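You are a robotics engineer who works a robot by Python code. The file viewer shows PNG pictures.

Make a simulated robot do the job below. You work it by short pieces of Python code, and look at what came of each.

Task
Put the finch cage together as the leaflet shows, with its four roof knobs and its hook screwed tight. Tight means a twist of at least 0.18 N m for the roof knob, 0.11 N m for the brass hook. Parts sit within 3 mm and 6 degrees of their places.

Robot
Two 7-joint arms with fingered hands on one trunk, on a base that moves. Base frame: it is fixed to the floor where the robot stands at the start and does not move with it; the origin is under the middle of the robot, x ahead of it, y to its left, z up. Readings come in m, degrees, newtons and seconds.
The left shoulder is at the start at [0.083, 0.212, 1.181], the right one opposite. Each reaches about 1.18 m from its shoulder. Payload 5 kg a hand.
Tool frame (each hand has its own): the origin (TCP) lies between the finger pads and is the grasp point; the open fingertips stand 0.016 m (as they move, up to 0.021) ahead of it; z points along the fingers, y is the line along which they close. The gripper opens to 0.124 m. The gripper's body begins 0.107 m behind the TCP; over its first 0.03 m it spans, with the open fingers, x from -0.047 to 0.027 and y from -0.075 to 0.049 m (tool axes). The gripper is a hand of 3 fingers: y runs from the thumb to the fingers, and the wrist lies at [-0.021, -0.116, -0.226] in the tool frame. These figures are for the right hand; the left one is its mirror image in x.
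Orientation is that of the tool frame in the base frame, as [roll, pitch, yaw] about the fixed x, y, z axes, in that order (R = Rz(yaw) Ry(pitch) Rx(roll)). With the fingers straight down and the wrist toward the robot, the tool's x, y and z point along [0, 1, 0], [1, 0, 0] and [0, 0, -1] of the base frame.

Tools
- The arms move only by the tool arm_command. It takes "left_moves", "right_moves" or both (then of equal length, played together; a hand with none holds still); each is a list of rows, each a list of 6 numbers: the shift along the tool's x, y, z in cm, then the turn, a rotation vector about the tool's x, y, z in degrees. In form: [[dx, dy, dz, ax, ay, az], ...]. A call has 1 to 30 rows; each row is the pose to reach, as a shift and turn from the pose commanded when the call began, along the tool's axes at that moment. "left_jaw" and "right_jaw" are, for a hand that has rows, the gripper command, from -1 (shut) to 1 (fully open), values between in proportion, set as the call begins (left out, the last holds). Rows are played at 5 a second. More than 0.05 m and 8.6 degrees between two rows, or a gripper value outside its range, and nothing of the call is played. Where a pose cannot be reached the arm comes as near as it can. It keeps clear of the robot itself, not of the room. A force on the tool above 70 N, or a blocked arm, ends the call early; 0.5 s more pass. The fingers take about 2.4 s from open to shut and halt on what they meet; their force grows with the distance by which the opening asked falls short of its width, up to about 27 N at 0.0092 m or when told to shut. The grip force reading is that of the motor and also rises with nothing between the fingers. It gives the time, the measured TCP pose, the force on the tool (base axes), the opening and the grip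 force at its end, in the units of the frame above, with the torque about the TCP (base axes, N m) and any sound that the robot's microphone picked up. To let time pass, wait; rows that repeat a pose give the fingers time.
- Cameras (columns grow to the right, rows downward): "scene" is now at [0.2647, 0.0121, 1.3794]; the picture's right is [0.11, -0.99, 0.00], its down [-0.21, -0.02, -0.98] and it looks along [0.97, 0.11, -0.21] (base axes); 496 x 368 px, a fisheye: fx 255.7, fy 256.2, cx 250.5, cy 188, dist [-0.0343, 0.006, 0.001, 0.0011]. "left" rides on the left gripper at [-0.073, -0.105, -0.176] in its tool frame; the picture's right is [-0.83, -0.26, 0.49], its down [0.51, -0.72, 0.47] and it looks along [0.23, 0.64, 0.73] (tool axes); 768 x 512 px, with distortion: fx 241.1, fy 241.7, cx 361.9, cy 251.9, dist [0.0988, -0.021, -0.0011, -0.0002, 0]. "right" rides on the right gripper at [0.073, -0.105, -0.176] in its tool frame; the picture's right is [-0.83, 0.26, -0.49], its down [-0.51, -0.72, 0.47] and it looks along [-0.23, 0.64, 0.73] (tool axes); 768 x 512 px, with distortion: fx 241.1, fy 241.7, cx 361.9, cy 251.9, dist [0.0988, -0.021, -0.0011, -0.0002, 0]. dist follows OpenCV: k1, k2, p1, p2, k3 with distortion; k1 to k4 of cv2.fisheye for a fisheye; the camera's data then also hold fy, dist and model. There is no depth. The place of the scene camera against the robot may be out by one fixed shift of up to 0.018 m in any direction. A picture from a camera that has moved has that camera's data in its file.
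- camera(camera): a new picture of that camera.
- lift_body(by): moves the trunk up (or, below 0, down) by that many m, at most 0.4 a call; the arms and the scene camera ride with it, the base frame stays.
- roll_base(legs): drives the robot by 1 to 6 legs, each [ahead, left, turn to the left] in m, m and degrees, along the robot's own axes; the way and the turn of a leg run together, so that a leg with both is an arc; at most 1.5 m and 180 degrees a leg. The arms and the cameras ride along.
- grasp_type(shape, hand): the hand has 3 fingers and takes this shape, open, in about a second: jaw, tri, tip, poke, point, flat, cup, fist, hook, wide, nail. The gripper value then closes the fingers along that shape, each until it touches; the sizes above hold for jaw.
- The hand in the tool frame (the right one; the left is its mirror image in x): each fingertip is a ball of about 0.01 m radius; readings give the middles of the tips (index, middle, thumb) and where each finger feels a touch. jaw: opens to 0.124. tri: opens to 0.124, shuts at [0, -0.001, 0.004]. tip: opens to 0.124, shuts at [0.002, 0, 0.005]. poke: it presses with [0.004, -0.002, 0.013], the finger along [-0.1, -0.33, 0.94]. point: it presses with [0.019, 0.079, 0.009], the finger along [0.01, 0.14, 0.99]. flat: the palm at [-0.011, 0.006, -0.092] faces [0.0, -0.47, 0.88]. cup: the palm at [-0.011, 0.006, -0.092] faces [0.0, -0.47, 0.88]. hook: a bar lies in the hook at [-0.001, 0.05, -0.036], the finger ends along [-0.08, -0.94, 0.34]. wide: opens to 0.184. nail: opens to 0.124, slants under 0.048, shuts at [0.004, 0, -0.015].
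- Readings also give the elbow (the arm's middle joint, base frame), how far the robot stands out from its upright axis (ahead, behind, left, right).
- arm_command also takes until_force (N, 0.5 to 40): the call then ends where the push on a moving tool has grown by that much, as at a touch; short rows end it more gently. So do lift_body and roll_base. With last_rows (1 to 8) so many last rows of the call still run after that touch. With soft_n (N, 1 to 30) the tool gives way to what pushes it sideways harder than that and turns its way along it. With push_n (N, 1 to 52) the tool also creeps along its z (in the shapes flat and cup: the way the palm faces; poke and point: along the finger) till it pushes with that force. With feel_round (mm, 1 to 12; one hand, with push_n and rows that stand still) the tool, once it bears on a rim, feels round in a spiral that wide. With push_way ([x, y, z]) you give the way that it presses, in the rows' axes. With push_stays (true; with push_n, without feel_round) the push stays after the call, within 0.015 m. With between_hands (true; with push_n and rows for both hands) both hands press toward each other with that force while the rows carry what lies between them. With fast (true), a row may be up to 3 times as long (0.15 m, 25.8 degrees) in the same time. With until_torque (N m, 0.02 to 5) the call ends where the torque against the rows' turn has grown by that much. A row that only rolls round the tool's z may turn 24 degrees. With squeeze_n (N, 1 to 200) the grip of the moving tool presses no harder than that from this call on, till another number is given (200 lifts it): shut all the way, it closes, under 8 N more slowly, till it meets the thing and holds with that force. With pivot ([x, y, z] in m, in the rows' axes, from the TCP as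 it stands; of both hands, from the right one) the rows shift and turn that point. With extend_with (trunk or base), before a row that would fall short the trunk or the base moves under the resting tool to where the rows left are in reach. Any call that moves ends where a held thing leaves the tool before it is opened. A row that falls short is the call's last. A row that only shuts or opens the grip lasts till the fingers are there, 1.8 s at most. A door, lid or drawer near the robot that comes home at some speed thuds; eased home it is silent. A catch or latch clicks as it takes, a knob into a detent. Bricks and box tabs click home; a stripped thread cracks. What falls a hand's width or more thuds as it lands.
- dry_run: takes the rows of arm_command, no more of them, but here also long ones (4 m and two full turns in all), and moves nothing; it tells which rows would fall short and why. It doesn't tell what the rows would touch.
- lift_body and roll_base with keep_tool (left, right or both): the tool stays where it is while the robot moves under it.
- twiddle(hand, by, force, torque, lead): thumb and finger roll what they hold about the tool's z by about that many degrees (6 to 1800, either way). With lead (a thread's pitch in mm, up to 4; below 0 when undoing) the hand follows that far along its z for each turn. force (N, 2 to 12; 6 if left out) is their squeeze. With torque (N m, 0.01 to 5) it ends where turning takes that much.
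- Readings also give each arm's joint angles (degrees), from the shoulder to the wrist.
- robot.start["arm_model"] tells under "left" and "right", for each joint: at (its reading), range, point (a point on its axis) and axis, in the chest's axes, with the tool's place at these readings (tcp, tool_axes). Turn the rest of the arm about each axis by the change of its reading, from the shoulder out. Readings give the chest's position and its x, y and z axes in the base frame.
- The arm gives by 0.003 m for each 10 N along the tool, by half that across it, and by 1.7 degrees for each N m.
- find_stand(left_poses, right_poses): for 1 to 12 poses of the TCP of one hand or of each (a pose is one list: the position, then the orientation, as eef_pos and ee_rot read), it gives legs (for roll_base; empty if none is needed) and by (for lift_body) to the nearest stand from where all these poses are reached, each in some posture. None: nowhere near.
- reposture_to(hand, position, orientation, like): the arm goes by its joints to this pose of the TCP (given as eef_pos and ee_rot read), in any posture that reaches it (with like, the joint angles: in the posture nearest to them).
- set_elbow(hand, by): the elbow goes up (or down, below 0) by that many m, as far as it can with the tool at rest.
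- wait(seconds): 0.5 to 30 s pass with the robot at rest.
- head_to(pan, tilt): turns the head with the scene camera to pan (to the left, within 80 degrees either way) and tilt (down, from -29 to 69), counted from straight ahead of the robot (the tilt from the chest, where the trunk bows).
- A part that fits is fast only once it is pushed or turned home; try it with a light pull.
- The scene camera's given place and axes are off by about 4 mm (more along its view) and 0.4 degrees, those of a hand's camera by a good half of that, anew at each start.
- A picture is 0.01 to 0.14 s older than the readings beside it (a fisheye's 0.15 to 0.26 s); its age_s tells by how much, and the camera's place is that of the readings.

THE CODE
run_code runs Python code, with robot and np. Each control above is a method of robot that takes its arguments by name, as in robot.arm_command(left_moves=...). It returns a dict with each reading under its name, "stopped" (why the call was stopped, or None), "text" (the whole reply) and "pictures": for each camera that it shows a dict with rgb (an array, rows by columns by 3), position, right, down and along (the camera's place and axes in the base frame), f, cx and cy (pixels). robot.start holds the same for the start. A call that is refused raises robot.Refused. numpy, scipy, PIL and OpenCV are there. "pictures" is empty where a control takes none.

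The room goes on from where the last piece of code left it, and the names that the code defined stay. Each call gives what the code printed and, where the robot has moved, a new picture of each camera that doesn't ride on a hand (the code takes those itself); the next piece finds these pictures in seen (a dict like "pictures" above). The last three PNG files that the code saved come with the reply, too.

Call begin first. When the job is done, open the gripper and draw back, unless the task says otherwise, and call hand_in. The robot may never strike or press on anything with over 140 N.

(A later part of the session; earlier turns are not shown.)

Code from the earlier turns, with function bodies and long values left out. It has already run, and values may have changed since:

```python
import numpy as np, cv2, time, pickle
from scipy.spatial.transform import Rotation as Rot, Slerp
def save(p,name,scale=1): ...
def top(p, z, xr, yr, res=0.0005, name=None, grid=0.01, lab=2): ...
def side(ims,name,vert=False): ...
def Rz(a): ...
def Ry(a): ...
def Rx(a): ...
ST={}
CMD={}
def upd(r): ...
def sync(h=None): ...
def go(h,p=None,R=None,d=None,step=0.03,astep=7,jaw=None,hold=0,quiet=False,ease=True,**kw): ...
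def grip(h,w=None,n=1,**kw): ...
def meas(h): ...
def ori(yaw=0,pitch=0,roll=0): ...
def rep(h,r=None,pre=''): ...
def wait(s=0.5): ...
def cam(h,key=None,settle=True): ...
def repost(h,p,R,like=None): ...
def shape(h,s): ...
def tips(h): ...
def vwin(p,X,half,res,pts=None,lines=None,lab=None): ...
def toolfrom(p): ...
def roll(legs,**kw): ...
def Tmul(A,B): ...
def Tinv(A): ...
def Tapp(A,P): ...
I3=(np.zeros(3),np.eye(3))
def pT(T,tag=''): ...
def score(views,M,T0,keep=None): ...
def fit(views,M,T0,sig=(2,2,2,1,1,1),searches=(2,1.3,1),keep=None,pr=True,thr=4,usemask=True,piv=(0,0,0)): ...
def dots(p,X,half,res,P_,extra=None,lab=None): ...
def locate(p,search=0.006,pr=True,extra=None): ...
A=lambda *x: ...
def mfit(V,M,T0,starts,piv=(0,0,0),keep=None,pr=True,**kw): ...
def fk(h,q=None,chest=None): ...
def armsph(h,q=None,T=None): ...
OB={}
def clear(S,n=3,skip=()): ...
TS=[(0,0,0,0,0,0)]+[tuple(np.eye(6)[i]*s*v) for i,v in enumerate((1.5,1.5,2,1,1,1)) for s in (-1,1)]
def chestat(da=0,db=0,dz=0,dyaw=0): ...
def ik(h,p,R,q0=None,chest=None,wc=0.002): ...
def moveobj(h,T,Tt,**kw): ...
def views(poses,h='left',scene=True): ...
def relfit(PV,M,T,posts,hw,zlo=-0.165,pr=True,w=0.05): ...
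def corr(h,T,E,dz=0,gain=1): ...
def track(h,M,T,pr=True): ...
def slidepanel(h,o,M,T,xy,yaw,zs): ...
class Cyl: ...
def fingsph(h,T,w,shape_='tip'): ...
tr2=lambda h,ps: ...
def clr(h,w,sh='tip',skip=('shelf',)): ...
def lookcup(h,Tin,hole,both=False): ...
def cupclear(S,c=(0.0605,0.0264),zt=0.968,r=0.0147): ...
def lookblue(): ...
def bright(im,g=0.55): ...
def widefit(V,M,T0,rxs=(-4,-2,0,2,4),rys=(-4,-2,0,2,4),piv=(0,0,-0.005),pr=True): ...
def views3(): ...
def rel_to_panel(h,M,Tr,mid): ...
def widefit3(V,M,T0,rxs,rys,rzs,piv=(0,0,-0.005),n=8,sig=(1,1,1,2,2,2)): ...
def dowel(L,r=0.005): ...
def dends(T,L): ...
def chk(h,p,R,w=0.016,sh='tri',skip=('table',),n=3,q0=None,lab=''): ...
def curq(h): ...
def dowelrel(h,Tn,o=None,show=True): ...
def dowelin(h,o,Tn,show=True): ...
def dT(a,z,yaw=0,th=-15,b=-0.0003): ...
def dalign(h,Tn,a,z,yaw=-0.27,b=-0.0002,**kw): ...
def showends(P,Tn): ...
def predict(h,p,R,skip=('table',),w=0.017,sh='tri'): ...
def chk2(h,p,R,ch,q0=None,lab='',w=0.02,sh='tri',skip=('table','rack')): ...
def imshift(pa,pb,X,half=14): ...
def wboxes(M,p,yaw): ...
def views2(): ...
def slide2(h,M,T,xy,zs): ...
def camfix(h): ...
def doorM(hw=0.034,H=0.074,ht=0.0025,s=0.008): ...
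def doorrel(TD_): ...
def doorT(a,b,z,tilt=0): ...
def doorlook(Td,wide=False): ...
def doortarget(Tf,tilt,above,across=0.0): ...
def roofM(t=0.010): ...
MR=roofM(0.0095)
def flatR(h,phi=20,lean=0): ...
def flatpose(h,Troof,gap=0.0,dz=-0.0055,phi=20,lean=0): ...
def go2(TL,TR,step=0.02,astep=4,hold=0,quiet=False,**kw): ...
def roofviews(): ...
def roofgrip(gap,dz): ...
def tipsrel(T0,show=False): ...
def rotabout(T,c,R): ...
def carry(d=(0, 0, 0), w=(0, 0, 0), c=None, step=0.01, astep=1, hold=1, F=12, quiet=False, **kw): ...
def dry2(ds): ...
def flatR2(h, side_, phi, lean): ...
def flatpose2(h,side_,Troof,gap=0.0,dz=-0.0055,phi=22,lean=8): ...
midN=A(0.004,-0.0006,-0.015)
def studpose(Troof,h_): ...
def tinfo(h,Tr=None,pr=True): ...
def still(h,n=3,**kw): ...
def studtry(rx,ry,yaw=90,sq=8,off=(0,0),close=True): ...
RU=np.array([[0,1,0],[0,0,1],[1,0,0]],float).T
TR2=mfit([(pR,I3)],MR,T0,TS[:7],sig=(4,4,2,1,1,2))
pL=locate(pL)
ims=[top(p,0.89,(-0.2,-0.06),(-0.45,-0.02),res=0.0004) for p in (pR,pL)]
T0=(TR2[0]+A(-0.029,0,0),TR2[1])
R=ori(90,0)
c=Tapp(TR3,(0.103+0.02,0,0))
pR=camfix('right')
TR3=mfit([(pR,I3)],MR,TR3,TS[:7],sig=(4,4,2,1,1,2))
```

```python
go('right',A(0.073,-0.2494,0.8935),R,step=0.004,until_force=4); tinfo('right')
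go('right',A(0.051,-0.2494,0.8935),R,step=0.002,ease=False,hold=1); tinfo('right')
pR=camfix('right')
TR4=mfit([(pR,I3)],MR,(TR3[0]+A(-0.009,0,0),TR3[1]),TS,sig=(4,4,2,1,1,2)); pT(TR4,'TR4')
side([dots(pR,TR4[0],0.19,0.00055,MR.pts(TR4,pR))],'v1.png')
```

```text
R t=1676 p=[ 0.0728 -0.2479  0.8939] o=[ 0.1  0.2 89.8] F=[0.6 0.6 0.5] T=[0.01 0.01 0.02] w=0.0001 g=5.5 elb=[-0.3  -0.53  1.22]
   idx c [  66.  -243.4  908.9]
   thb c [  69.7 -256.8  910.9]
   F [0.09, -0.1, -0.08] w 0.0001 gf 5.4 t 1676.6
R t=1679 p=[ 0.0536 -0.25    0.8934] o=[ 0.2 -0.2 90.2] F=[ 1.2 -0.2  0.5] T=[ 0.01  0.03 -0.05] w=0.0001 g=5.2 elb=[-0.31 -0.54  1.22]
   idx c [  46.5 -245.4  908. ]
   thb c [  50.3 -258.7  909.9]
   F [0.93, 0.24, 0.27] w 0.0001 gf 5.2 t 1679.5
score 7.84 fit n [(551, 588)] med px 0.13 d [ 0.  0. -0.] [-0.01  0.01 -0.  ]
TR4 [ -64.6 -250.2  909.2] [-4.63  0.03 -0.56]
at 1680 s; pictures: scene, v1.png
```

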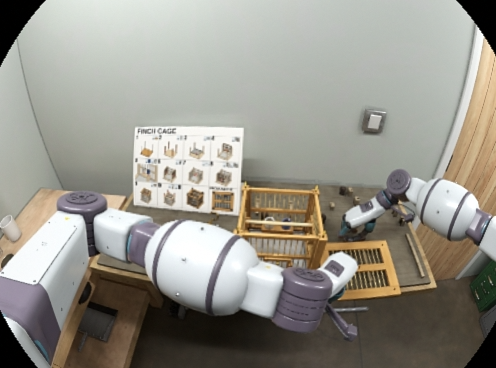

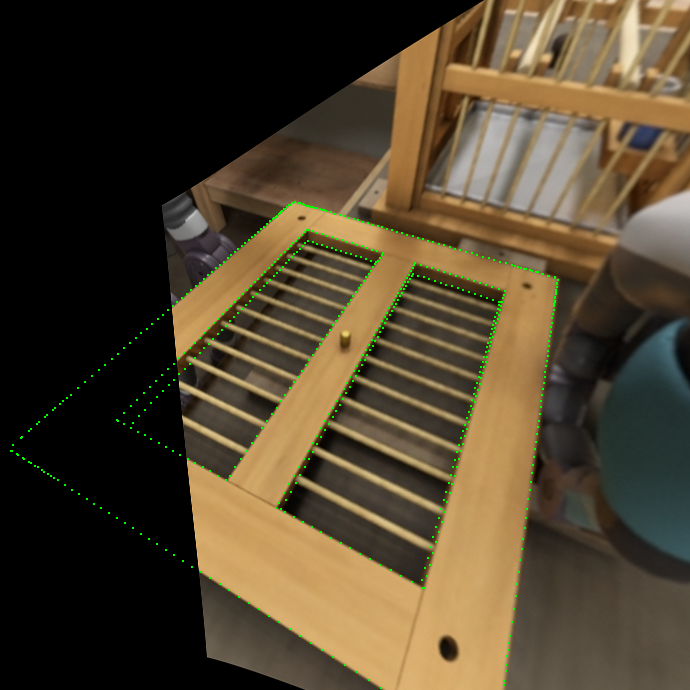

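```python
go('right',A(0.038,-0.2494,0.8935),R,step=0.002,ease=False,hold=1); tinfo('right')
go('right',d=A(0.008,0,0),step=0.004,quiet=True)
go('right',d=A(0,0,0.06),step=0.012,hold=1)
pR=camfix('right')
TR4=mfit([(pR,I3)],MR,(TR4[0]+A(-0.013,0,0),TR4[1]),TS,sig=(4,4,2,1,1,2)); pT(TR4,'TR4')
side([dots(pR,TR4[0],0.19,0.00055,MR.pts(TR4,pR))],'v1.png')
```

```text
R t=1682 p=[ 0.0381 -0.2491  0.8955] o=[ 0.1 -0.2 90.3] F=[ 0.3 -0.   0.4] T=[-0.01  0.02 -0.02] w=0.0001 g=5.4 elb=[-0.33 -0.56  1.23]
   idx c [  31.3 -244.8  910.1]
   thb c [  35.1 -258.   912. ]
   F [0.84, 0.27, -0.15] w 0.0001 gf 5.7 t 1682.3
R t=1685 p=[ 0.0446 -0.2494  0.9548] o=[ 0.  -0.3 90.2] F=[-0.6 -0.   0.5] T=[-0.03  0.03  0.  ] w=0.0001 g=4.7 elb=[-0.32 -0.56  1.25]
score 8.25 fit n [(637, 661)] med px 0.14 d [-0.01  0.    0.01] [-0.   -0.01 -0.  ]
TR4 [ -79.7 -248.6  908.7] [-4.4   0.07 -1.42]
at 1685 s; pictures: scene, v1.png
```

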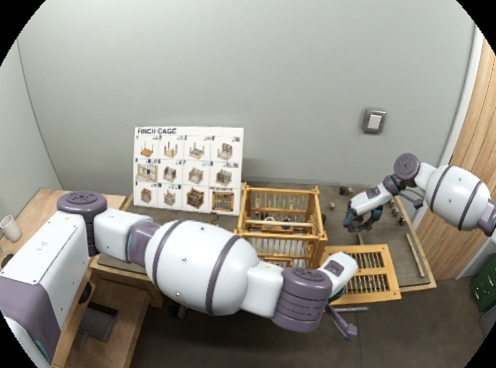

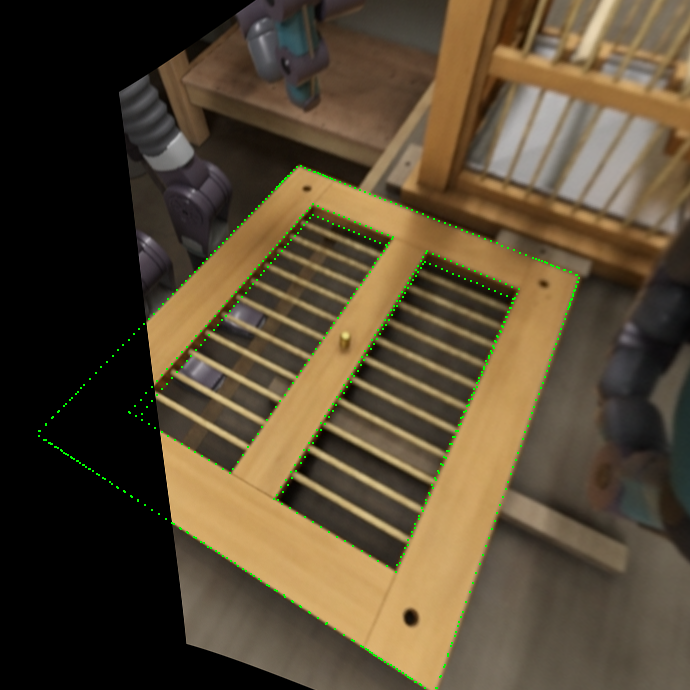

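```python
go('right',A(0.03,-0.27,1.05),R,step=0.02)
OB['roofnow']=((-0.186,-0.37,0.89),(0.027,-0.128,0.919))
OB['table']=((-0.1415,-0.53,0.8),(0.378,0.59,0.892))
def frontR(pitch=12,yaw=0): return Rz(yaw)@Ry(-pitch)@RU
print(np.round(frontR(),3))
for ch_ in ((-0.10,0,0,0),(-0.10,0,-0.12,0),(-0.15,-0.05,-0.12,0),(-0.15,0,-0.2,0)):
    ch=chestat(*ch_); out=[]; q0=None
    for p in (A(-0.24,-0.25,0.895),A(-0.168,-0.25,0.905),A(-0.168,-0.25,1.13),A(-0.09,0,1.13),A(-0.09,0,1.095)):
        q=ik('right',p,frontR(),q0,ch); q0=q[0]
        out.append('%s e%.3f m%.0f'%(np.round(q[0]).astype(int).tolist(),q[1],q[2]))
    print(ch_,'\n   '+'\n   '.join(out))
print(ST['robot x, y, heading'])
```

```text
R t=1687 p=[ 0.0291 -0.2703  1.0492] o=[-0.4  0.2 90.3] F=[-0.2 -0.7 -0.5] T=[ 0.01 -0.01 -0.01] w=0.0001 g=5.5 elb=[-0.35 -0.58  1.29]
[[ 0.    -0.208  0.978]
 [ 1.     0.     0.   ]
 [ 0.     0.978  0.208]]
(-0.1, 0, 0, 0) 
   [3, 37, -36, 93, 47, 82, -30] e0.001 m33
   [3, 23, -17, 88, 30, 68, -16] e0.000 m46
   [0, 32, -13, 119, 50, 47, -35] e0.000 m25
   [21, 14, -37, 107, 52, 48, -57] e0.000 m37
   [24, 19, -45, 103, 57, 57, -59] e0.000 m41
(-0.1, 0, -0.12, 0) 
   [-3, 41, -27, 111, 50, 70, -36] e0.000 m33
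   [1, 30, -17, 106, 42, 58, -27] e0.000 m38
   [4, 31, -6, 131, 65, 33, -49] e0.000 m13
   [26, 14, -35, 118, 68, 39, -75] e0.000 m26
   [29, 20, -43, 115, 71, 49, -74] e0.000 m29
(-0.15, -0.05, -0.12, 0) 
   [0, 28, -22, 107, 41, 60, -32] e0.000 m37
   [8, 25, -21, 102, 40, 55, -30] e0.000 m42
   [14, 29, -15, 125, 68, 34, -56] e0.000 m19
   [36, 13, -44, 108, 73, 47, -78] e0.000 m36
   [39, 18, -50, 106, 74, 54, -75] e0.000 m38
(-0.15, 0, -0.2, 0) 
   [16, 55, -46, 117, 70, 76, -49] e0.001 m27
   [12, 41, -27, 111, 61, 58, -41] e0.000 m33
   [16, 29, -5, 130, 84, 25, -66] e0.000 m14
   [37, 14, -35, 116, 84, 37, -87] e0.000 m28
   [39, 20, -43, 114, 84, 47, -83] e0.000 m30
[0.1472, -0.0994, 7.6]
at 1687 s; pictures: scene
```

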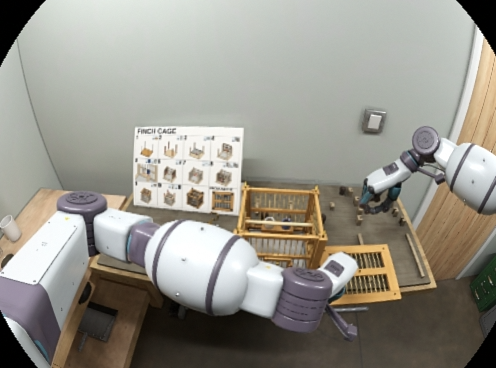

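```python
roll([[-0.10,0,0]])
go('left',A(-0.24,0.06,1.0),ori(-40,15),step=0.025)
print(clr('left',0.03,skip=()))
go('right',A(-0.24,-0.3,1.07),ori(50,-20),step=0.025,astep=6)
print(curq('right'),clr('right',0.03,skip=()))
```

```text
base [0.0467, -0.1112, 7.5]
L t=1690 p=[-0.2753 -0.1395  0.9799] o=[ -0.  -15.1 -35. ] F=[-0.2 -0.5 -0.2] T=[0.01 0.04 0.  ] w=0.0292 g=0.0 elb=[-0.31  0.41  1.19]
R t=1690 p=[-0.0704 -0.2701  1.0494] o=[-0.4  0.2 90.3] F=[ 0.7  0.9 -0.4] T=[-0.01 -0.01 -0.02] w=0.0001 g=4.7 elb=[-0.44 -0.58  1.29]
L t=1693 p=[-0.2376  0.0589  1.0018] o=[ -0.2 -14.8 -39.7] F=[ 0.2 -0.5  0. ] T=[ 0.02 -0.   -0.05] w=0.0292 g=0.1 elb=[-0.44  0.61  1.28]
[(0.092, 39, 'doorin'), (0.094, 40, 'doorin'), (0.095, 38, 'doorin')]
R t=1695 p=[-0.2396 -0.2999  1.0676] o=[-0.  20.  50.2] F=[-0.3 -0.1 -1.3] T=[0.02 0.02 0.  ] w=0.0001 g=4.5 elb=[-0.56 -0.65  1.33]
[ 91.8  74.2 -83.  123.3  86.3 -72.   -1.1] [(0.13, 39, 'roofnow'), (0.13, 40, 'roofnow'), (0.131, 41, 'roofnow')]
at 1696 s; pictures: scene
```

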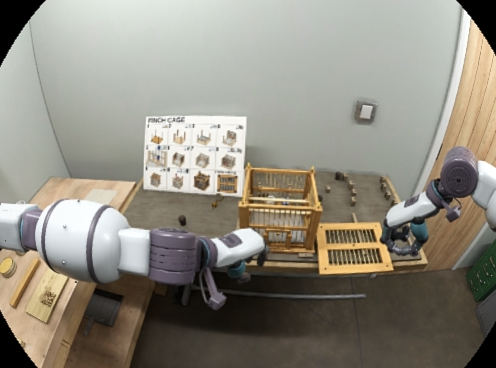

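```python
print(np.round(ori(0,90),2).tolist(),np.round(ori(0,-90),2).tolist())
sgn=1 if np.allclose(ori(0,90),RU,atol=1e-6) else -1; print(sgn)
go('right',A(-0.26,-0.29,1.06),ori(15,sgn*40),step=0.025,astep=6)
print(curq('right'))
go('right',A(-0.27,-0.27,1.02),frontR(12),step=0.025,astep=6)
print(curq('right'),clr('right',0.03,skip=()))
shape('right','jaw'); tips('right')
```

```text
[[0.0, 0.0, 1.0], [1.0, 0.0, 0.0], [0.0, 1.0, -0.0]] [[0.0, 0.0, -1.0], [1.0, 0.0, 0.0], [0.0, -1.0, -0.0]]
1
!! off by [ 0.0005 -0.0002  0.0062] 0.7 time: 1699.3
left_eef_pos: [0.5468, 0.0002, 1.0078]
left_ee_rot: [164.5, -0.2, 57.8]
left_wrist_force: [0.1, -0.7, 3.3]
left_ft_torque: [0.1, 0.16, -0.04]
left_gripper_width: 0.0292
left_grip_force: 0.0
left_shape: tip
left_fingertips: [[-0.0017, 0.0253, 0.0051], [0.0129, -0.0046, -0.057], [-0.0004,
R t=1699 p=[-0.2595 -0.2902  1.0662] o=[ -0.3 -40.7  15.2] F=[ 0.9 -0.6  2.5] T=[-0.07  0.26  0.  ] w=0.0001 g=5.2 elb=[-0.74 -0.68  1.35] STOP:off
[  84.2   95.8 -109.9  143.8  -39.2  -38.6  110.4]
R t=1703 p=[-0.2719 -0.2691  1.0202] o=[-179.   -78.1  178.7] F=[-0.3 -0.7 -1.3] T=[-0.01 -0.01 -0.01] w=0.0001 g=4.9 elb=[-0.57 -0.61  1.15]
[  52.5   62.3 -105.9  113.6 -103.8 -109.8  125.3] [(0.098, 29, 'roofnow'), (0.098, 30, 'roofnow'), (0.098, 31, 'roofnow')]
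R t=1704 p=[-0.2716 -0.2691  1.0202] o=[-179.   -78.1  178.8] F=[ 0.9 -0.9  0.3] T=[-0.02  0.02 -0.01] w=0.1163 g=0.0 elb=[-0.56 -0.61  1.16]
at 1704 s; pictures: scene
```

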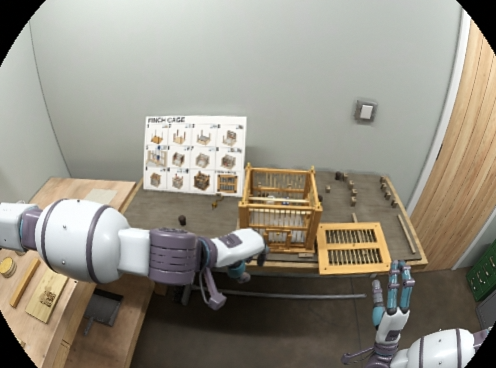

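```python
grip('right',0.035,n=1,quiet=True)
go('right',A(-0.29,-0.36,1.10),frontR(0),step=0.025,astep=6); print(curq('right'))
q=ik('right',A(-0.29,-0.36,1.08),frontR(12),A(3,35,-20,105,50,70,-30)); print(q)
# predicted joint-space path
q0=curq('right')
for t in np.linspace(0,1,9):
    qq=q0+(q[0]-q0)*t; f_=fk('right',qq)
    T_=f_[0] if isinstance(f_[0],tuple) else f_[:2]
    print(np.round(T_[0],3), clear(armsph('right',qq,T_),1))
```

```text
R t=1709 p=[-0.2899 -0.3592  1.1002] o=[-45.  -89.6  44.7] F=[-0.2  0.7 -0.3] T=[0.01 0.01 0.03] w=0.0343 g=0.1 elb=[-0.67 -0.67  1.28]
[  51.3   83.6 -100.3  129.   -95.   -96.8  133.9]
(array([-21.0559,  33.3653,   3.1703, 119.1579,  39.8767,  57.1554, -15.8788]), np.float64(4.00698123016196e-05), np.float64(24.842122710447242))
Traceback (most recent call last):
  File "code268", line 10, in <module>
    print(np.round(T_[0],3), clear(armsph('right',qq,T_),1))
                                   ~~~~~~^^^^^^^^^^^^^^^
ValueError: operands could not be broadcast together with shapes (7,) (7,3)
at 1710 s; pictures: scene
```

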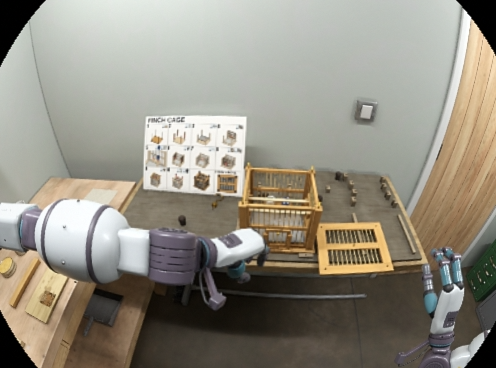

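```python
f_=fk('right',q0); print([np.shape(x) if not isinstance(x,tuple) else [np.shape(y) for y in x] for x in f_])
def fkT(h,q,ch=None):
    f_=fk(h,q,ch)
    for x in f_:
        if isinstance(x,tuple): return x
    a=[x for x in f_ if np.shape(x)==(3,)]; b=[x for x in f_ if np.shape(x)==(3,3)]
    return (a[0],b[0])
print(fkT('right',q0)[0])
qT=A(0,50,-25,120,65,65,-40)
q=ik('right',A(-0.29,-0.36,1.08),frontR(12),qT); print(q)
for t in np.linspace(0,1,9):
    qq=q0+(q[0]-q0)*t; T_=fkT('right',qq)
    print(np.round(T_[0],3), clear(armsph('right',qq,T_),1))
```

```text
[(7, 3), (7, 3), [(3,), (3, 3)]]
[-0.291  -0.3605  1.1002]
(array([-21.061 ,  42.7576,  -3.1475, 119.159 ,  49.0723,  64.2334, -24.1256]), np.float64(7.252577708597918e-05), np.float64(24.84099627192593))
[-0.291 -0.36   1.1  ] [(0.232, 11, 'roofnow')]
[-0.237 -0.332  0.986] [(0.153, 11, 'roofnow')]
[-0.233 -0.284  0.882] [(0.096, 6, 'roofnow')]
[-0.261 -0.214  0.816] [(0.08, 7, 'roofnow')]
[-0.295 -0.137  0.808] [(0.099, 7, 'roofnow')]
[-0.308 -0.085  0.857] [(0.121, 7, 'roofnow')]
[-0.294 -0.093  0.943] [(0.154, 7, 'roofnow')]
[-0.273 -0.188  1.028] [(0.171, 11, 'roofnow')]
[-0.29 -0.36  1.08] [(0.202, 11, 'roofnow')]
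at 1710 s; pictures: none, as the robot has not moved
```

```python
go('right',A(-0.27,-0.38,1.16),frontR(0),step=0.025,astep=6); print(curq('right'))
q=ik('right',A(-0.27,-0.38,1.13),frontR(12),qT); print(q)
try:
    repost('right',A(-0.27,-0.38,1.13),frontR(12),like=[float(x) for x in q[0]])
except robot.Refused as e: print('refused',e)
print(curq('right'))
```

```text
R t=1711 p=[-0.2701 -0.3801  1.1601] o=[ 56.3 -89.6 -56. ] F=[-0.2 -0.6 -0.9] T=[-0.01 -0.01  0.03] w=0.0343 g=0.1 elb=[-0.7  -0.67  1.33]
[ 54.2  89.9 -95.7 132.8 -90.5 -90.8 137.3]
(array([-20.6533,  40.893 ,   4.5197, 122.4479,  50.1944,  56.0031, -21.4489]), np.float64(0.00018917437537839123), np.float64(21.55205589229911))
R t=1714 p=[-0.269  -0.3798  1.1294] o=[-179.5  -78.1  179.8] F=[-0.2 -0.1 -0.6] T=[ 0.01 -0.    0.02] w=0.0343 g=0.0 elb=[-0.67 -0.67  1.26]
[  39.7   81.4  -83.   122.7 -100.9 -100.5  138. ]
at 1714 s; pictures: scene
```

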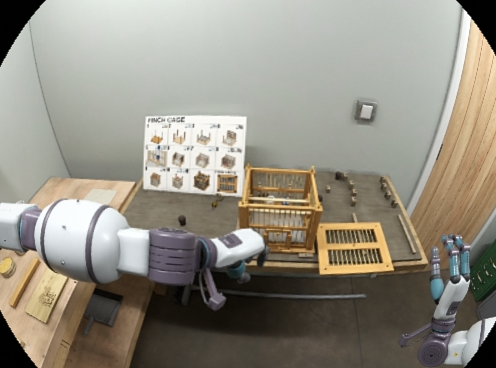

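```python
for ch_ in ((0,0,0,0),(0,0,-0.12,0),(-0.05,0,-0.2,0)):
  for yaw in (0,15):
    ch=chestat(*ch_); out=[]; q0=A(0,30,-20,110,-130,-85,150)
    for p in (A(-0.24,-0.25,0.895),A(-0.168,-0.25,0.905),A(-0.168,-0.25,1.13),A(-0.09,0,1.13),A(-0.09,0,1.095)):
        q=ik('right',p,frontR(12,yaw),q0,ch); q0=q[0]
        out.append('%s e%.3f m%.0f'%(np.round(q[0]).astype(int).tolist(),q[1],q[2]))
    print(ch_,yaw,'\n   '+'\n   '.join(out))
```

```text
(0, 0, 0, 0) 0 
   [14, 45, -55, 93, -122, -91, 142] e0.000 m24
   [22, 44, -58, 88, -117, -89, 144] e0.000 m26
   [20, 57, -46, 119, -106, -74, 129] e0.000 m25
   [40, 29, -63, 106, -105, -70, 110] e0.000 m38
   [39, 29, -64, 103, -107, -73, 113] e0.000 m41
(0, 0, 0, 0) 15 
   [25, 52, -70, 90, -121, -95, 154] e0.000 m18
   [33, 50, -74, 85, -116, -93, 156] e0.000 m16
   [37, 66, -67, 116, -106, -79, 145] e0.000 m27
   [48, 37, -72, 107, -103, -69, 125] e0.000 m37
   [48, 36, -74, 103, -105, -72, 128] e0.000 m41
(0, 0, -0.12, 0) 0 
   [11, 53, -49, 111, -117, -83, 134] e0.000 m32
   [22, 52, -54, 106, -112, -81, 135] e0.000 m34
   [17, 58, -32, 130, -96, -62, 120] e0.000 m14
   [42, 28, -55, 117, -96, -60, 98] e0.000 m27
   [41, 29, -58, 114, -99, -63, 102] e0.000 m30
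(0, 0, -0.12, 0) 15 
   [24, 61, -66, 109, -117, -87, 147] e0.000 m25
   [36, 59, -72, 103, -111, -85, 149] e0.000 m23
   [34, 72, -53, 127, -97, -69, 140] e0.000 m17
   [48, 37, -62, 118, -94, -58, 115] e0.000 m26
   [49, 38, -66, 115, -97, -62, 118] e0.000 m29
(-0.05, 0, -0.2, 0) 0 
   [17, 56, -47, 117, -110, -77, 130] e0.000 m27
   [28, 54, -52, 110, -105, -75, 132] e0.000 m34
   [26, 54, -27, 130, -85, -52, 114] e0.000 m14
   [48, 25, -50, 116, -86, -54, 93] e0.000 m28
   [47, 26, -53, 114, -90, -57, 97] e0.000 m30
(-0.05, 0, -0.2, 0) 15 
   [26, 64, -58, 114, -111, -78, 147] e0.000 m25
   [44, 62, -72, 108, -105, -79, 148] e0.000 m24
   [37, 68, -42, 127, -89, -57, 138] e0.000 m17
   [51, 33, -52, 116, -86, -48, 111] e0.000 m28
   [52, 35, -57, 114, -90, -53, 115] e0.000 m30
at 1714 s; pictures: none, as the robot has not moved
```

```python
r=upd(robot.set_elbow(hand='right',by=-0.2)); print(r['stopped'],curq('right'))
r=upd(robot.lift_body(by=-0.06)); wait(0.5); sync(); rep('left'); rep('right')
def frontpose(Tr,depth=0.0135,pitch=12,back=0.0,db=0.002):
    R=Tr[1]@frontR(pitch); c=Tapp(Tr,(-0.103+depth-back,db,-0.00475))
    return (c-R@A(0,0,0.004),R)
P=frontpose(TR4,back=0.08)
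go('right',P[0]+A(0,0,0.06),P[1],step=0.02); print(curq('right'))
go('right',P[0],P[1],step=0.015,hold=1); print(curq('right'),clr('right',0.035,'tri',skip=()))
tinfo('right',TR4)
pL=cam('left'); pR=cam('right',None,False)
save(pL,'v1.png',1.3); save(pR,'v2.png',1.3)
```

```text
None [ -21.3   48.4    0.3  122.5 -123.4  -62.4  153.3]
L t=1720 p=[-0.2398  0.0598  0.9417] o=[  0.  -14.8 -40.3] F=[-0.1  0.  -0.3] T=[ 0.01  0.02 -0.01] w=0.0292 g=0.2 elb=[-0.5   0.6   1.05]
R t=1720 p=[-0.269  -0.3795  1.0704] o=[-179.5  -78.1  179.5] F=[-0.6 -0.7  0.5] T=[0.03 0.05 0.02] w=0.0343 g=0.0 elb=[-0.83 -0.6   1.07]
R t=1723 p=[-0.2547 -0.244   0.9639] o=[-159.4  -77.4  158.5] F=[ 0.4 -0.5  0.3] T=[-0.01 -0.01 -0.01] w=0.0343 g=0.0 elb=[-0.8  -0.51  0.94]
[  -0.3   42.6  -24.6  116.9 -132.5  -68.9  138.7]
R t=1726 p=[-0.2509 -0.2415  0.9032] o=[-159.8  -77.1  158.9] F=[-0.1 -0.2 -0.4] T=[ 0.    0.01 -0.02] w=0.0343 g=0.0 elb=[-0.79 -0.49  0.92]
[   2.2   39.8  -27.7  108.1 -136.   -73.7  142.7] [(0.046, 32, 'roofnow'), (0.052, 31, 'roofnow'), (0.056, 42, 'roofnow')]
   idx c [-172.1   12.3   21.2]
   thb c [-162.2    3.7  -32.9]
   F [-0.05, -0.16, 0.01] w 0.0343 gf 0.0 t 1726.5
at 1727 s; pictures: scene, v1.png, v2.png
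```

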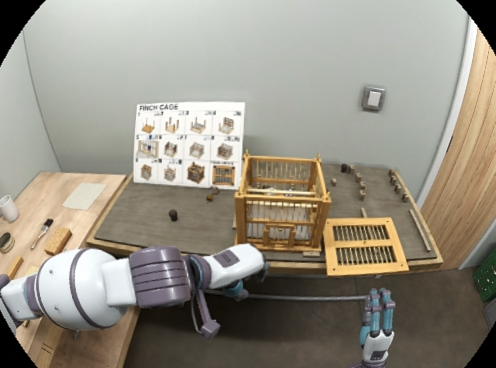

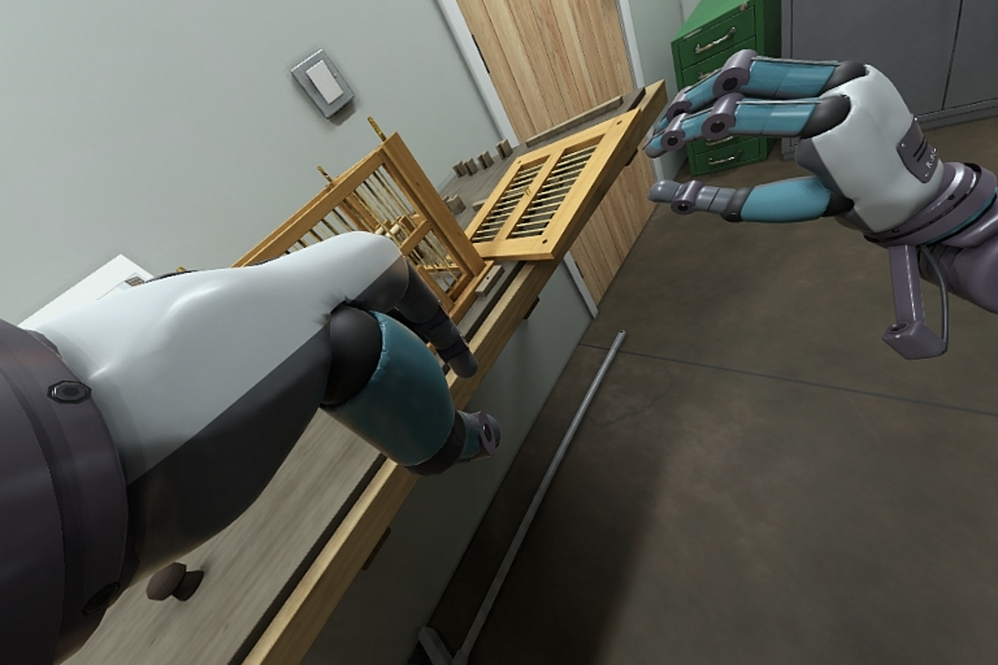

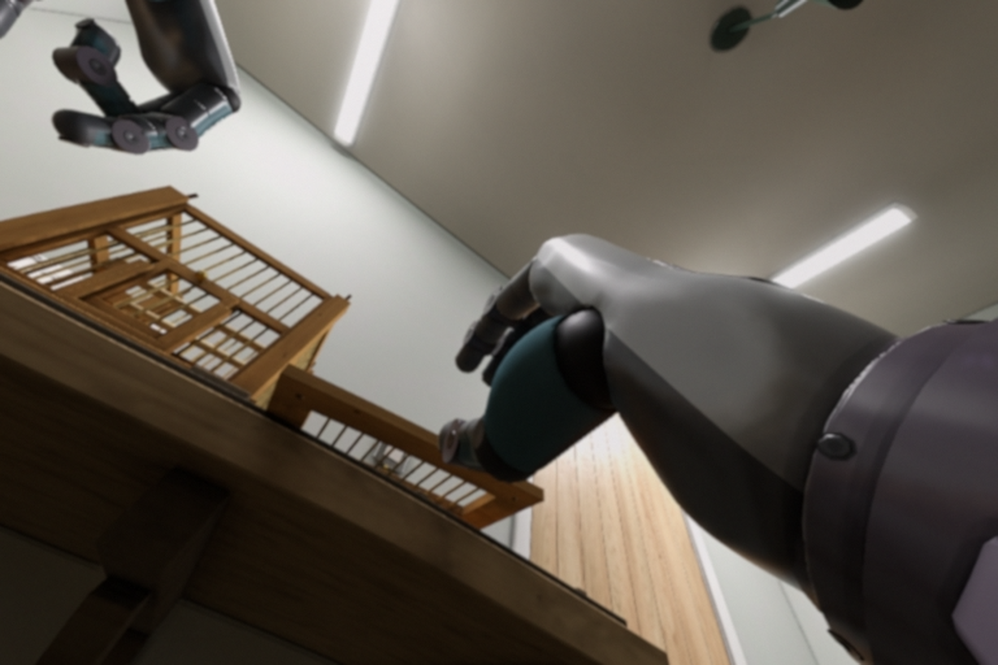

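```python
TL_=mfit([(pL,I3)],MR,TR4,TS,sig=(4,4,4,.5,.5,.5)); pT(TL_,'left cam')
TRr=mfit([(pR,I3)],MR,TR4,TS,sig=(4,4,4,.5,.5,.5)); pT(TRr,'right cam')
side([dots(pL,TL_[0],0.17,0.0006,MR.pts(TL_,pL)),dots(pR,TRr[0]+A(-0.06,0,0),0.14,0.0005,MR.pts(TRr,pR))],'v1.png')
grip('right',0.026,n=1,quiet=True)
P=frontpose(TR4,back=0.035); go('right',P[0],P[1],step=0.008,hold=1); tinfo('right',TR4);
```

```text
score 10.93 fit n [(743, 788)] med px 0.12 d [ 0.   -0.02 -0.  ] [-0.   -0.01  0.  ]
left cam [ -78.1 -250.2  909.9] [-4.63 -0.32 -1.35]
score 4.28 fit n [(355, 721)] med px 0.23 d [-0.01 -0.04 -0.01] [-0.02 -0.    0.01]
right cam [ -76.2 -248.2  911.8] [-4.57  0.21 -1.28]
R t=1731 p=[-0.2089 -0.2432  0.9026] o=[-159.7  -77.2  158.6] F=[-0.2 -0.3 -0.1] T=[-0.01  0.01 -0.01] w=0.0267 g=0.2 elb=[-0.76 -0.48  0.91]
   idx c [-129.8   10.4   16.4]
   thb c [-121.     3.   -29.4]
   F [0.07, -0.17, 0.06] w 0.0267 gf 0.1 t 1731.1
at 1731 s; pictures: scene, v1.png
```

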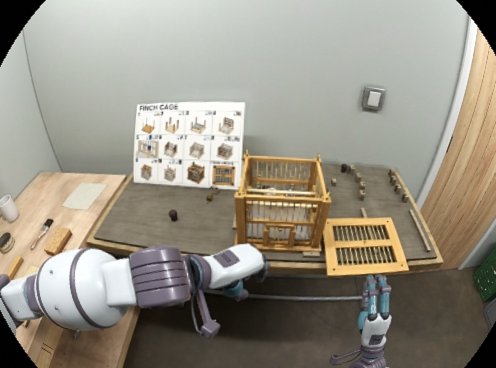

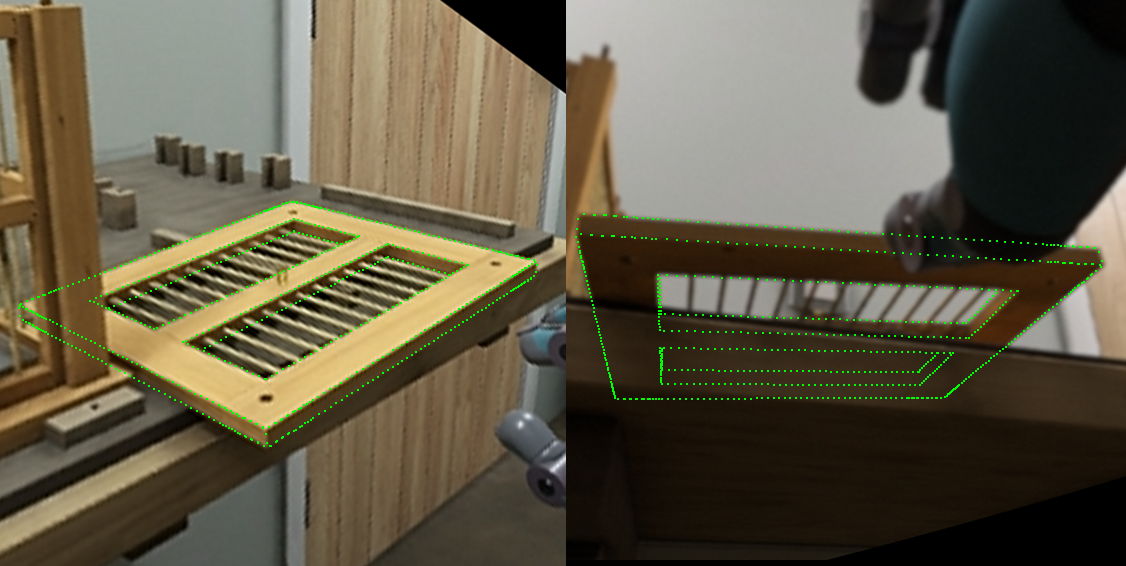

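```python
TR5=(A(-0.0772,-0.249,0.911),TR4[1])
P=frontpose(TR5,depth=0.0145,back=0.02); P=(P[0]+A(0,0,0.0012),P[1]); go('right',P[0],P[1],step=0.005,quiet=True)
P=frontpose(TR5,depth=0.0145); P=(P[0]+A(0,0,0.0012),P[1]); go('right',P[0],P[1],step=0.004,until_force=3); tinfo('right',TR5)
pL=cam('left'); im,_=vwin(pL,P[0],0.06,0.00018); im.save('v1.png')
```

```text
R t=1735 p=[-0.1694 -0.2457  0.907 ] o=[-159.8  -77.1  158.9] F=[0.7 0.3 0.5] T=[-0.01  0.01  0.01] w=0.0267 g=0.0 elb=[-0.73 -0.48  0.9 ]
   idx c [-92.7   9.2  18. ]
   thb c [-83.9   1.9 -27.8]
   F [0.15, 0.02, -0.38] w 0.0267 gf 0.1 t 1735.1
at 1736 s; pictures: scene, v1.png
```

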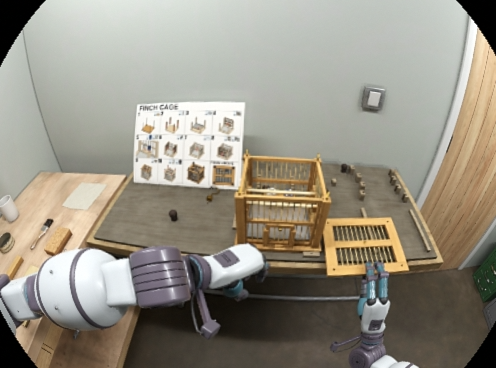

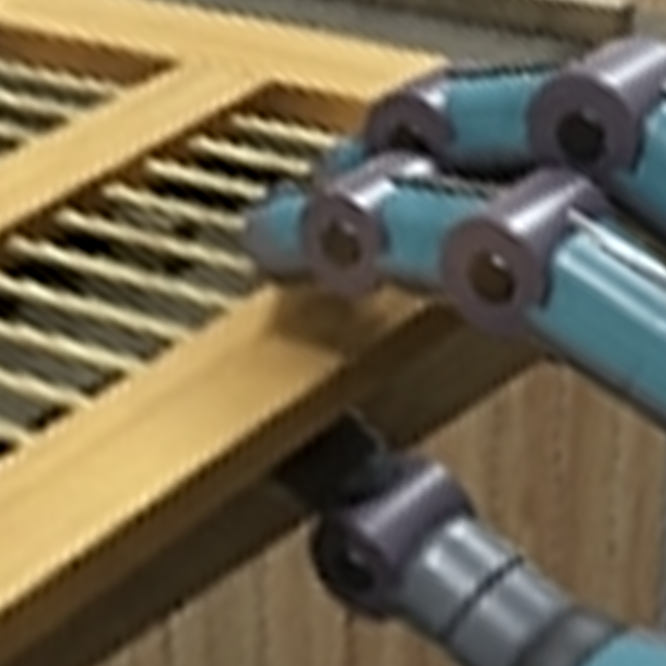

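```python
grip('right',None,n=2,squeeze_n=5); tinfo('right',TR5)
grip('right',None,n=2,squeeze_n=15); o,r=tinfo('right',TR5)
print([None if t is None else np.round(t*1000,1) for c,t in o], r['right_ft_torque'])
```

```text
R t=1737 p=[-0.1697 -0.2456  0.9069] o=[-159.5  -77.3  158.7] F=[ 0.1 -0.  -0.2] T=[-0.03  0.01 -0.04] w=0.0058 g=4.3 elb=[-0.73 -0.48  0.9 ] |right_mean force: [-0.45, 0.12, 0.48] |right_touch: [[0.0076, 0.0027, 0.0034], [-0.016, 0.0021, 0.0046], [-0.0004, -0.0082, 0.005]]
   idx c [-90.3   9.5   6.5] touch-c [-0.3  0.2 -7.6] |7.6|
   mid c [-90.1 -14.9   6.8] touch-c [ 0.7  0.7 -7.1] |7.2|
   thb c [-86.8   1.3 -19.3] touch-c [ 1.1 -0.3  8.3] |8.4|
   F [-0.19, -0.01, 0.03] w 0.0058 gf 4.6 t 1737.4
R t=1738 p=[-0.1694 -0.2456  0.9067] o=[-159.5  -77.3  158.4] F=[ 0.  -0.7  0.1] T=[-0.01  0.05  0.  ] w=0.0056 g=15.2 elb=[-0.73 -0.48  0.9 ] |right_mean force: [0.59, -0.2, -0.13] |right_touch: [[0.0081, 0.0025, 0.0025], [-0.0152, 0.0031, 0.0043], [-0.0002, -0.0089, 0.0046]]
   idx c [-89.3   9.9   6.5] touch-c [-1.   0.  -7.6] |7.6|
   mid c [-90.  -15.    6.8] touch-c [ 1.3  0.3 -7.5] |7.6|
   thb c [-86.6   1.3 -18.3] touch-c [ 0.6 -0.   8. ] |8.0|
   F [0.01, -0.16, 0.12] w 0.0048 gf 14.8 t 1738.4
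[array([-90.3,   9.9,  -1. ]), array([-88.7, -14.7,  -0.7]), array([-86.1,   1.3, -10.3])] [-0.05, 0.02, -0.06]
at 1738 s; pictures: scene
```

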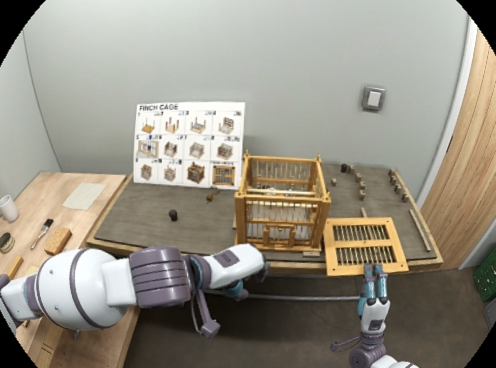

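```python
grip('right',None,n=2,squeeze_n=200); tinfo('right',TR5)
TIN=Tmul(Tinv(meas('right')),TR5)
def rooftrack(Tg=None,show=False,starts=None,sig=(3,3,3,1,2,1)):
    global TIN
    pL=cam('left'); pR=cam('right',None,False); Th=meas('right')
    Tg=Tg if Tg is not None else Tmul(Th,TIN)
    st=[(Tg[0],Tg[1])]
    best=None
    for ry in (0,1.5,3,-1.5):
        T0=rotabout(Tg,Th[0],Ry(ry))
        T_=fit([(pL,I3)],MR,T0,sig=sig,searches=(3,2,1.3,1),pr=False); s=score([(pL,I3)],MR,T_)
        if best is None or s>best[0]: best=(s,T_)
    TL_=best[1]; pT(TL_,'roof(left cam) sc %.1f'%best[0])
    Ti=Tmul(Tinv(Th),TL_); pin=Tapp(Tinv(TL_),Tapp(Th,(0,0,0.004)))
    print('  pinch in roof',np.round(pin*1000,1),'hand rel roof',np.round(Rot.from_matrix(TL_[1].T@Th[1]@RU.T).as_rotvec(degrees=True),2))
    TIN=Ti
    if show: side([dots(pL,TL_[0],0.17,0.0005,MR.pts(TL_,pL))],'v1.png')
    return TL_,pL,pR
T_,pL,pR=rooftrack()
sync('right'); go('right',d=A(0,0,0.008),step=0.002,hold=1)
T_,pL,pR=rooftrack(show=True); o,r=tinfo('right',T_); print(r['right_ft_torque'])
```

```text
R t=1739 p=[-0.1694 -0.2456  0.9067] o=[-159.1  -77.3  158.1] F=[ 0.6  0.1 -0.4] T=[-0.07  0.07 -0.03] w=0.0037 g=26.5 elb=[-0.73 -0.47  0.9 ] |right_mean force: [0.11, -0.11, 0.09] |right_touch: [[0.0085, 0.0028, 0.003], [-0.016, 0.0029, 0.0039], [-0.0001, -0.0062, 0.0057]]
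   idx c [-89.1   9.8   6. ] touch-c [-0.6 -0.4 -7.3] |7.3|
   mid c [-90.  -14.9   6.7] touch-c [ 0.5  1.6 -7. ] |7.2|
   thb c [-86.6   1.4 -18.4] touch-c [0.3 0.6 7.6] |7.7|
   F [0.65, -0.45, -0.27] w 0.0039 gf 27.6 t 1739.6
roof(left cam) sc 10.2 [ -75.8 -252.4  909.1] [-4.35 -1.39 -1.  ]
  pinch in roof [-89.8   5.1   1. ] hand rel roof [ -0.18 -10.48  -0.29]
R t=1742 p=[-0.1702 -0.246   0.9154] o=[-159.7  -77.5  158.7] F=[ 0.4 -0.5 -1.7] T=[-0.    0.12  0.  ] w=0.0038 g=27.0 elb=[-0.73 -0.48  0.9 ] |right_touch: [[0.0081, 0.0039, 0.0025], [-0.0153, 0.0032, 0.0025], [-0.0004, -0.0072, 0.005]]
roof(left cam) sc 10.0 [ -77.5 -250.8  914.6] [-2.03  1.69 -1.17]
  pinch in roof [-88.8   2.8  -1. ] hand rel roof [ -2.41 -13.36  -0.2 ]
   idx c [-89.8  11.7   8.1] touch-c [-0.9 -0.4 -5.4] |5.5|
   mid c [-90.3 -11.3   9.2] touch-c [-0.1 -1.3 -7. ] |7.1|
   thb c [-86.7   3.4 -15.8] touch-c [ 0.8 -1.1  9.1] |9.2|
   F [0.2, 0.54, -1.74] w 0.0039 gf 26.9 t 1742.8
[0.0, 0.15, 0.02]
at 1743 s; pictures: scene, v1.png
```

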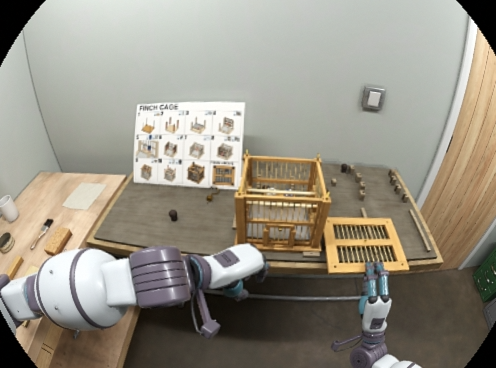

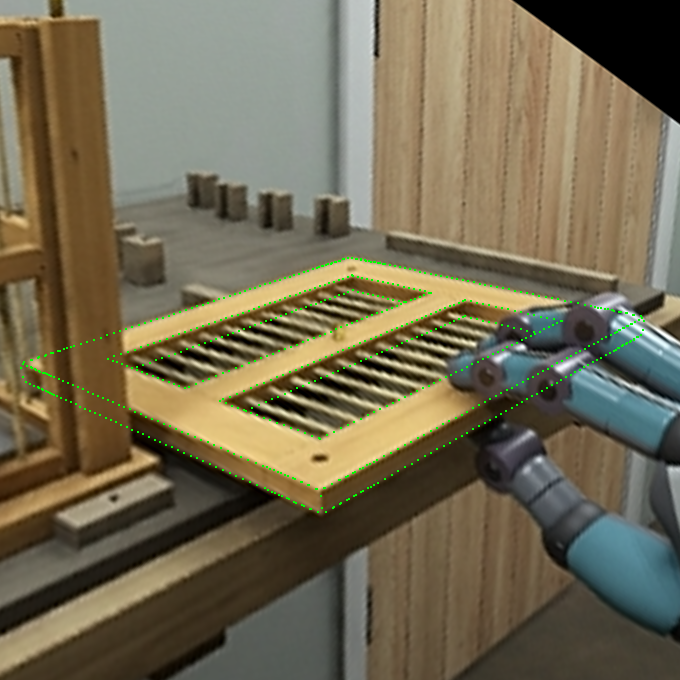

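```python
p0,R0=CMD['right']
go('right',p0+A(0,0,0.008),Rx(1.5)@Ry(-1.7)@R0,step=0.002,astep=0.6,hold=1)
for i in range(3):
    T_,pL,pR=rooftrack(); o,r=tinfo('right',T_); print(r['right_ft_torque'])
    if i<2: wait(8)
```

```text
R t=1744 p=[-0.1712 -0.2447  0.9221] o=[-167.7  -76.3  166.5] F=[-0.3  0.  -1.1] T=[0.03 0.16 0.  ] w=0.0039 g=27.1 elb=[-0.73 -0.47  0.9 ] |right_touch: [[0.0089, 0.0046, 0.0027], [-0.0148, 0.0034, 0.0035], [0.0011, -0.007, 0.0053]]
roof(left cam) sc 9.9 [ -79.1 -250.   923.2] [ 0.31  1.65 -1.71]
  pinch in roof [-88.3   2.6  -2.2] hand rel roof [ -3.18 -15.15   0.53]
   idx c [-89.7  11.5   6.8] touch-c [-1.2 -0.9 -5.8] |6.0|
   mid c [-90.  -11.6   8.2] touch-c [-0.5 -0.5 -6.6] |6.7|
   thb c [-85.8   2.9 -16.9] touch-c [ 0.8 -0.9  8.3] |8.3|
   F [0.35, -0.26, -1.61] w 0.0039 gf 27.2 t 1745.4
[0.03, 0.17, -0.02]
roof(left cam) sc 9.7 [ -77.7 -252.9  921.9] [ 1.5   1.81 -2.26]
  pinch in roof [-89.8   4.5  -1.4] hand rel roof [ -4.31 -15.31   1.23]
   idx c [-91.3  11.9   8.3] touch-c [-0.4  0.8 -6.8] |6.9|
   mid c [-91.  -12.1   8.4] touch-c [ 0.3  1.1 -6.6] |6.6|
   thb c [-86.6   3.  -16.2] touch-c [-0.7  0.8  8.8] |8.9|
   F [-0.15, 0.1, -1.8] w 0.0034 gf 26.1 t 1754.5
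[0.0, 0.17, -0.01]
roof(left cam) sc 10.0 [ -78.4 -252.6  922.5] [ 0.81  1.63 -2.44]
  pinch in roof [-89.2   4.   -1.5] hand rel roof [ -3.6  -15.14   1.33]
   idx c [-90.6  11.3   8.3] touch-c [-0.1  0.6 -6.5] |6.5|
   mid c [-90.9 -11.3   7.9] touch-c [ 0.4  1.  -7.3] |7.4|
   thb c [-86.    2.7 -16.3] touch-c [-0.4 -0.   8.8] |8.8|
   F [-0.09, -0.06, -2.1] w 0.0036 gf 27.2 t 1763.5
[0.0, 0.16, 0.02]
at 1763 s; pictures: scene
```

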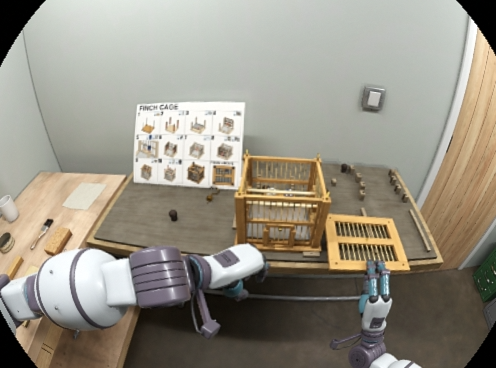

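```python
def inh(show=False):
    global TINR
    pR=cam('right'); Th=meas('right'); Tg=Tmul(Th,TINR)
    T_=fit([(pR,I3)],MR,Tg,sig=(3,3,3,1,1,1),searches=(3,2,1.3,1,1),pr=False); s=score([(pR,I3)],MR,T_)
    Th=toolfrom(pR); TINR=Tmul(Tinv(Th),T_); pin=Tapp(Tinv(T_),Tapp(Th,(0,0,0.004)))
    print('t %.0f sc %.1f pinch in roof'%(ST['time'],s),np.round(pin*1000,1),'hand rel roof',np.round(Rot.from_matrix(T_[1].T@Th[1]@RU.T).as_rotvec(degrees=True),2),end=' '); pT(T_,'roof')
    if show: side([dots(pR,T_[0]+A(-0.04,0,0),0.17,0.0005,MR.pts(T_,pR))],'v1.png')
    return T_,pR
TINR=(TIN[0]+meas('right')[1].T@A(0.001,0.002,0.002),TIN[1])
T_,pR=inh(); T_,pR=inh(); wait(10); T_,pR=inh(); wait(10); T_,pR=inh(True)
```

```text
t 1764 sc 4.7 pinch in roof [-88.4   3.2  -4.4] hand rel roof [ -3.81 -15.5    1.37] roof [ -77.4 -250.5  923.2] [ 0.97  2.02 -2.39]
t 1764 sc 4.7 pinch in roof [-88.4   3.1  -4.4] hand rel roof [ -3.83 -15.51   1.39] roof [ -77.4 -250.5  923.2] [ 1.    2.03 -2.41]
t 1775 sc 4.8 pinch in roof [-88.9   2.8  -4.5] hand rel roof [ -3.53 -15.44   1.49] roof [ -76.9 -250.4  923.4] [ 0.71  1.95 -2.55]
t 1786 sc 4.7 pinch in roof [-89.1   2.8  -4.6] hand rel roof [ -3.76 -15.26   1.45] roof [ -76.7 -250.3  923.8] [ 0.93  1.78 -2.47]
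at 1786 s; pictures: scene, v1.png
```

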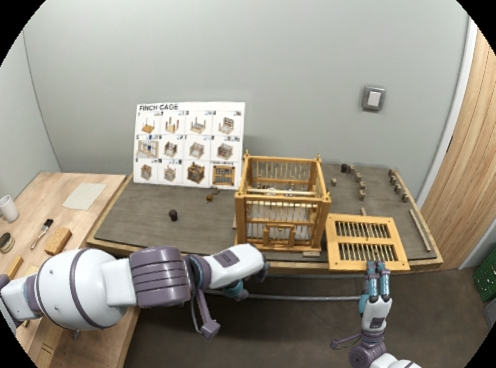

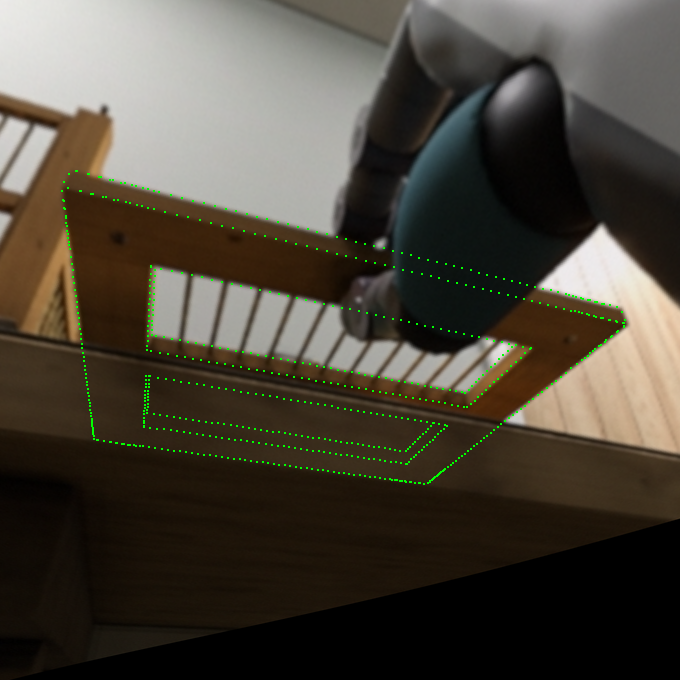

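```python
def roofto(Tt,**kw):
    # command the hand so that the roof (in-hand TINR) goes to Tt
    Th=Tmul(Tt,Tinv(TINR)); return go('right',Th[0],Th[1],**kw)
go('left',A(-0.2,0.2,1.03),ori(-35,20),step=0.03,quiet=True)
go('left',A(-0.09,0.21,1.04),ori(-35,20),step=0.03); print(clr('left',0.03,skip=()))
roofto((A(-0.077,-0.262,0.93),Ry(-0.7)),step=0.002,astep=0.5,hold=1); T_,pR=inh()
roofto((A(-0.077,-0.265,0.98),Ry(-0.7)),step=0.004,astep=0.5,hold=1); T_,pR=inh(); tinfo('right',T_);
```

```text
L t=1789 p=[-0.0922  0.2103  1.0401] o=[  0.1 -20.  -34.7] F=[-0.6  0.3 -0.1] T=[ 0.03 -0.02 -0.02] w=0.0292 g=0.0 elb=[-0.53  0.66  1.16]
[(0.066, 37, 'postFL'), (0.067, 36, 'postFL'), (0.067, 38, 'postFL')]
R t=1792 p=[-0.1705 -0.2585  0.9243] o=[-166.2  -73.4  167.7] F=[ 0.  -0.7 -2.6] T=[-0.01  0.12  0.01] w=0.0042 g=26.9 elb=[-0.72 -0.49  0.91] |right_touch: [[0.0086, 0.0037, 0.0032], [-0.014, 0.0019, 0.0031], [0.0012, -0.0077, 0.0046]]
t 1792 sc 3.7 pinch in roof [-88.2   2.8  -8.6] hand rel roof [ -2.42 -15.94   1.17] roof [ -77.  -261.8  932.1] [-1.49 -0.24 -0.  ]
R t=1796 p=[-0.1683 -0.2639  0.969 ] o=[-172.4  -73.2  173.4] F=[ 0.1 -0.4 -1.4] T=[-0.01  0.15 -0.01] w=0.0037 g=26.9 elb=[-0.72 -0.5   0.92] |right_touch: [[0.0084, 0.0052, 0.0023], [-0.0156, 0.0024, 0.0029], [-0.0001, -0.0084, 0.005]]
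t 1796 sc 5.2 pinch in roof [-88.6   2.8  -8.7] hand rel roof [ -2.39 -16.42   1.88] roof [ -74.9 -268.   979.1] [ 0.33 -0.37 -0.78]
   idx c [-91.3  12.6   1.9] touch-c [-1.  -1.2 -6.9] |7.1|
   mid c [-90.8 -11.5   1.6] touch-c [ 0.3 -0.7 -7.9] |8.0|
   thb c [-86.3   3.1 -23.2] touch-c [-0.2 -0.7  6.5] |6.6|
   F [0.36, 0.27, -1.85] w 0.0037 gf 26.6 t 1796.6
at 1797 s; pictures: scene
```

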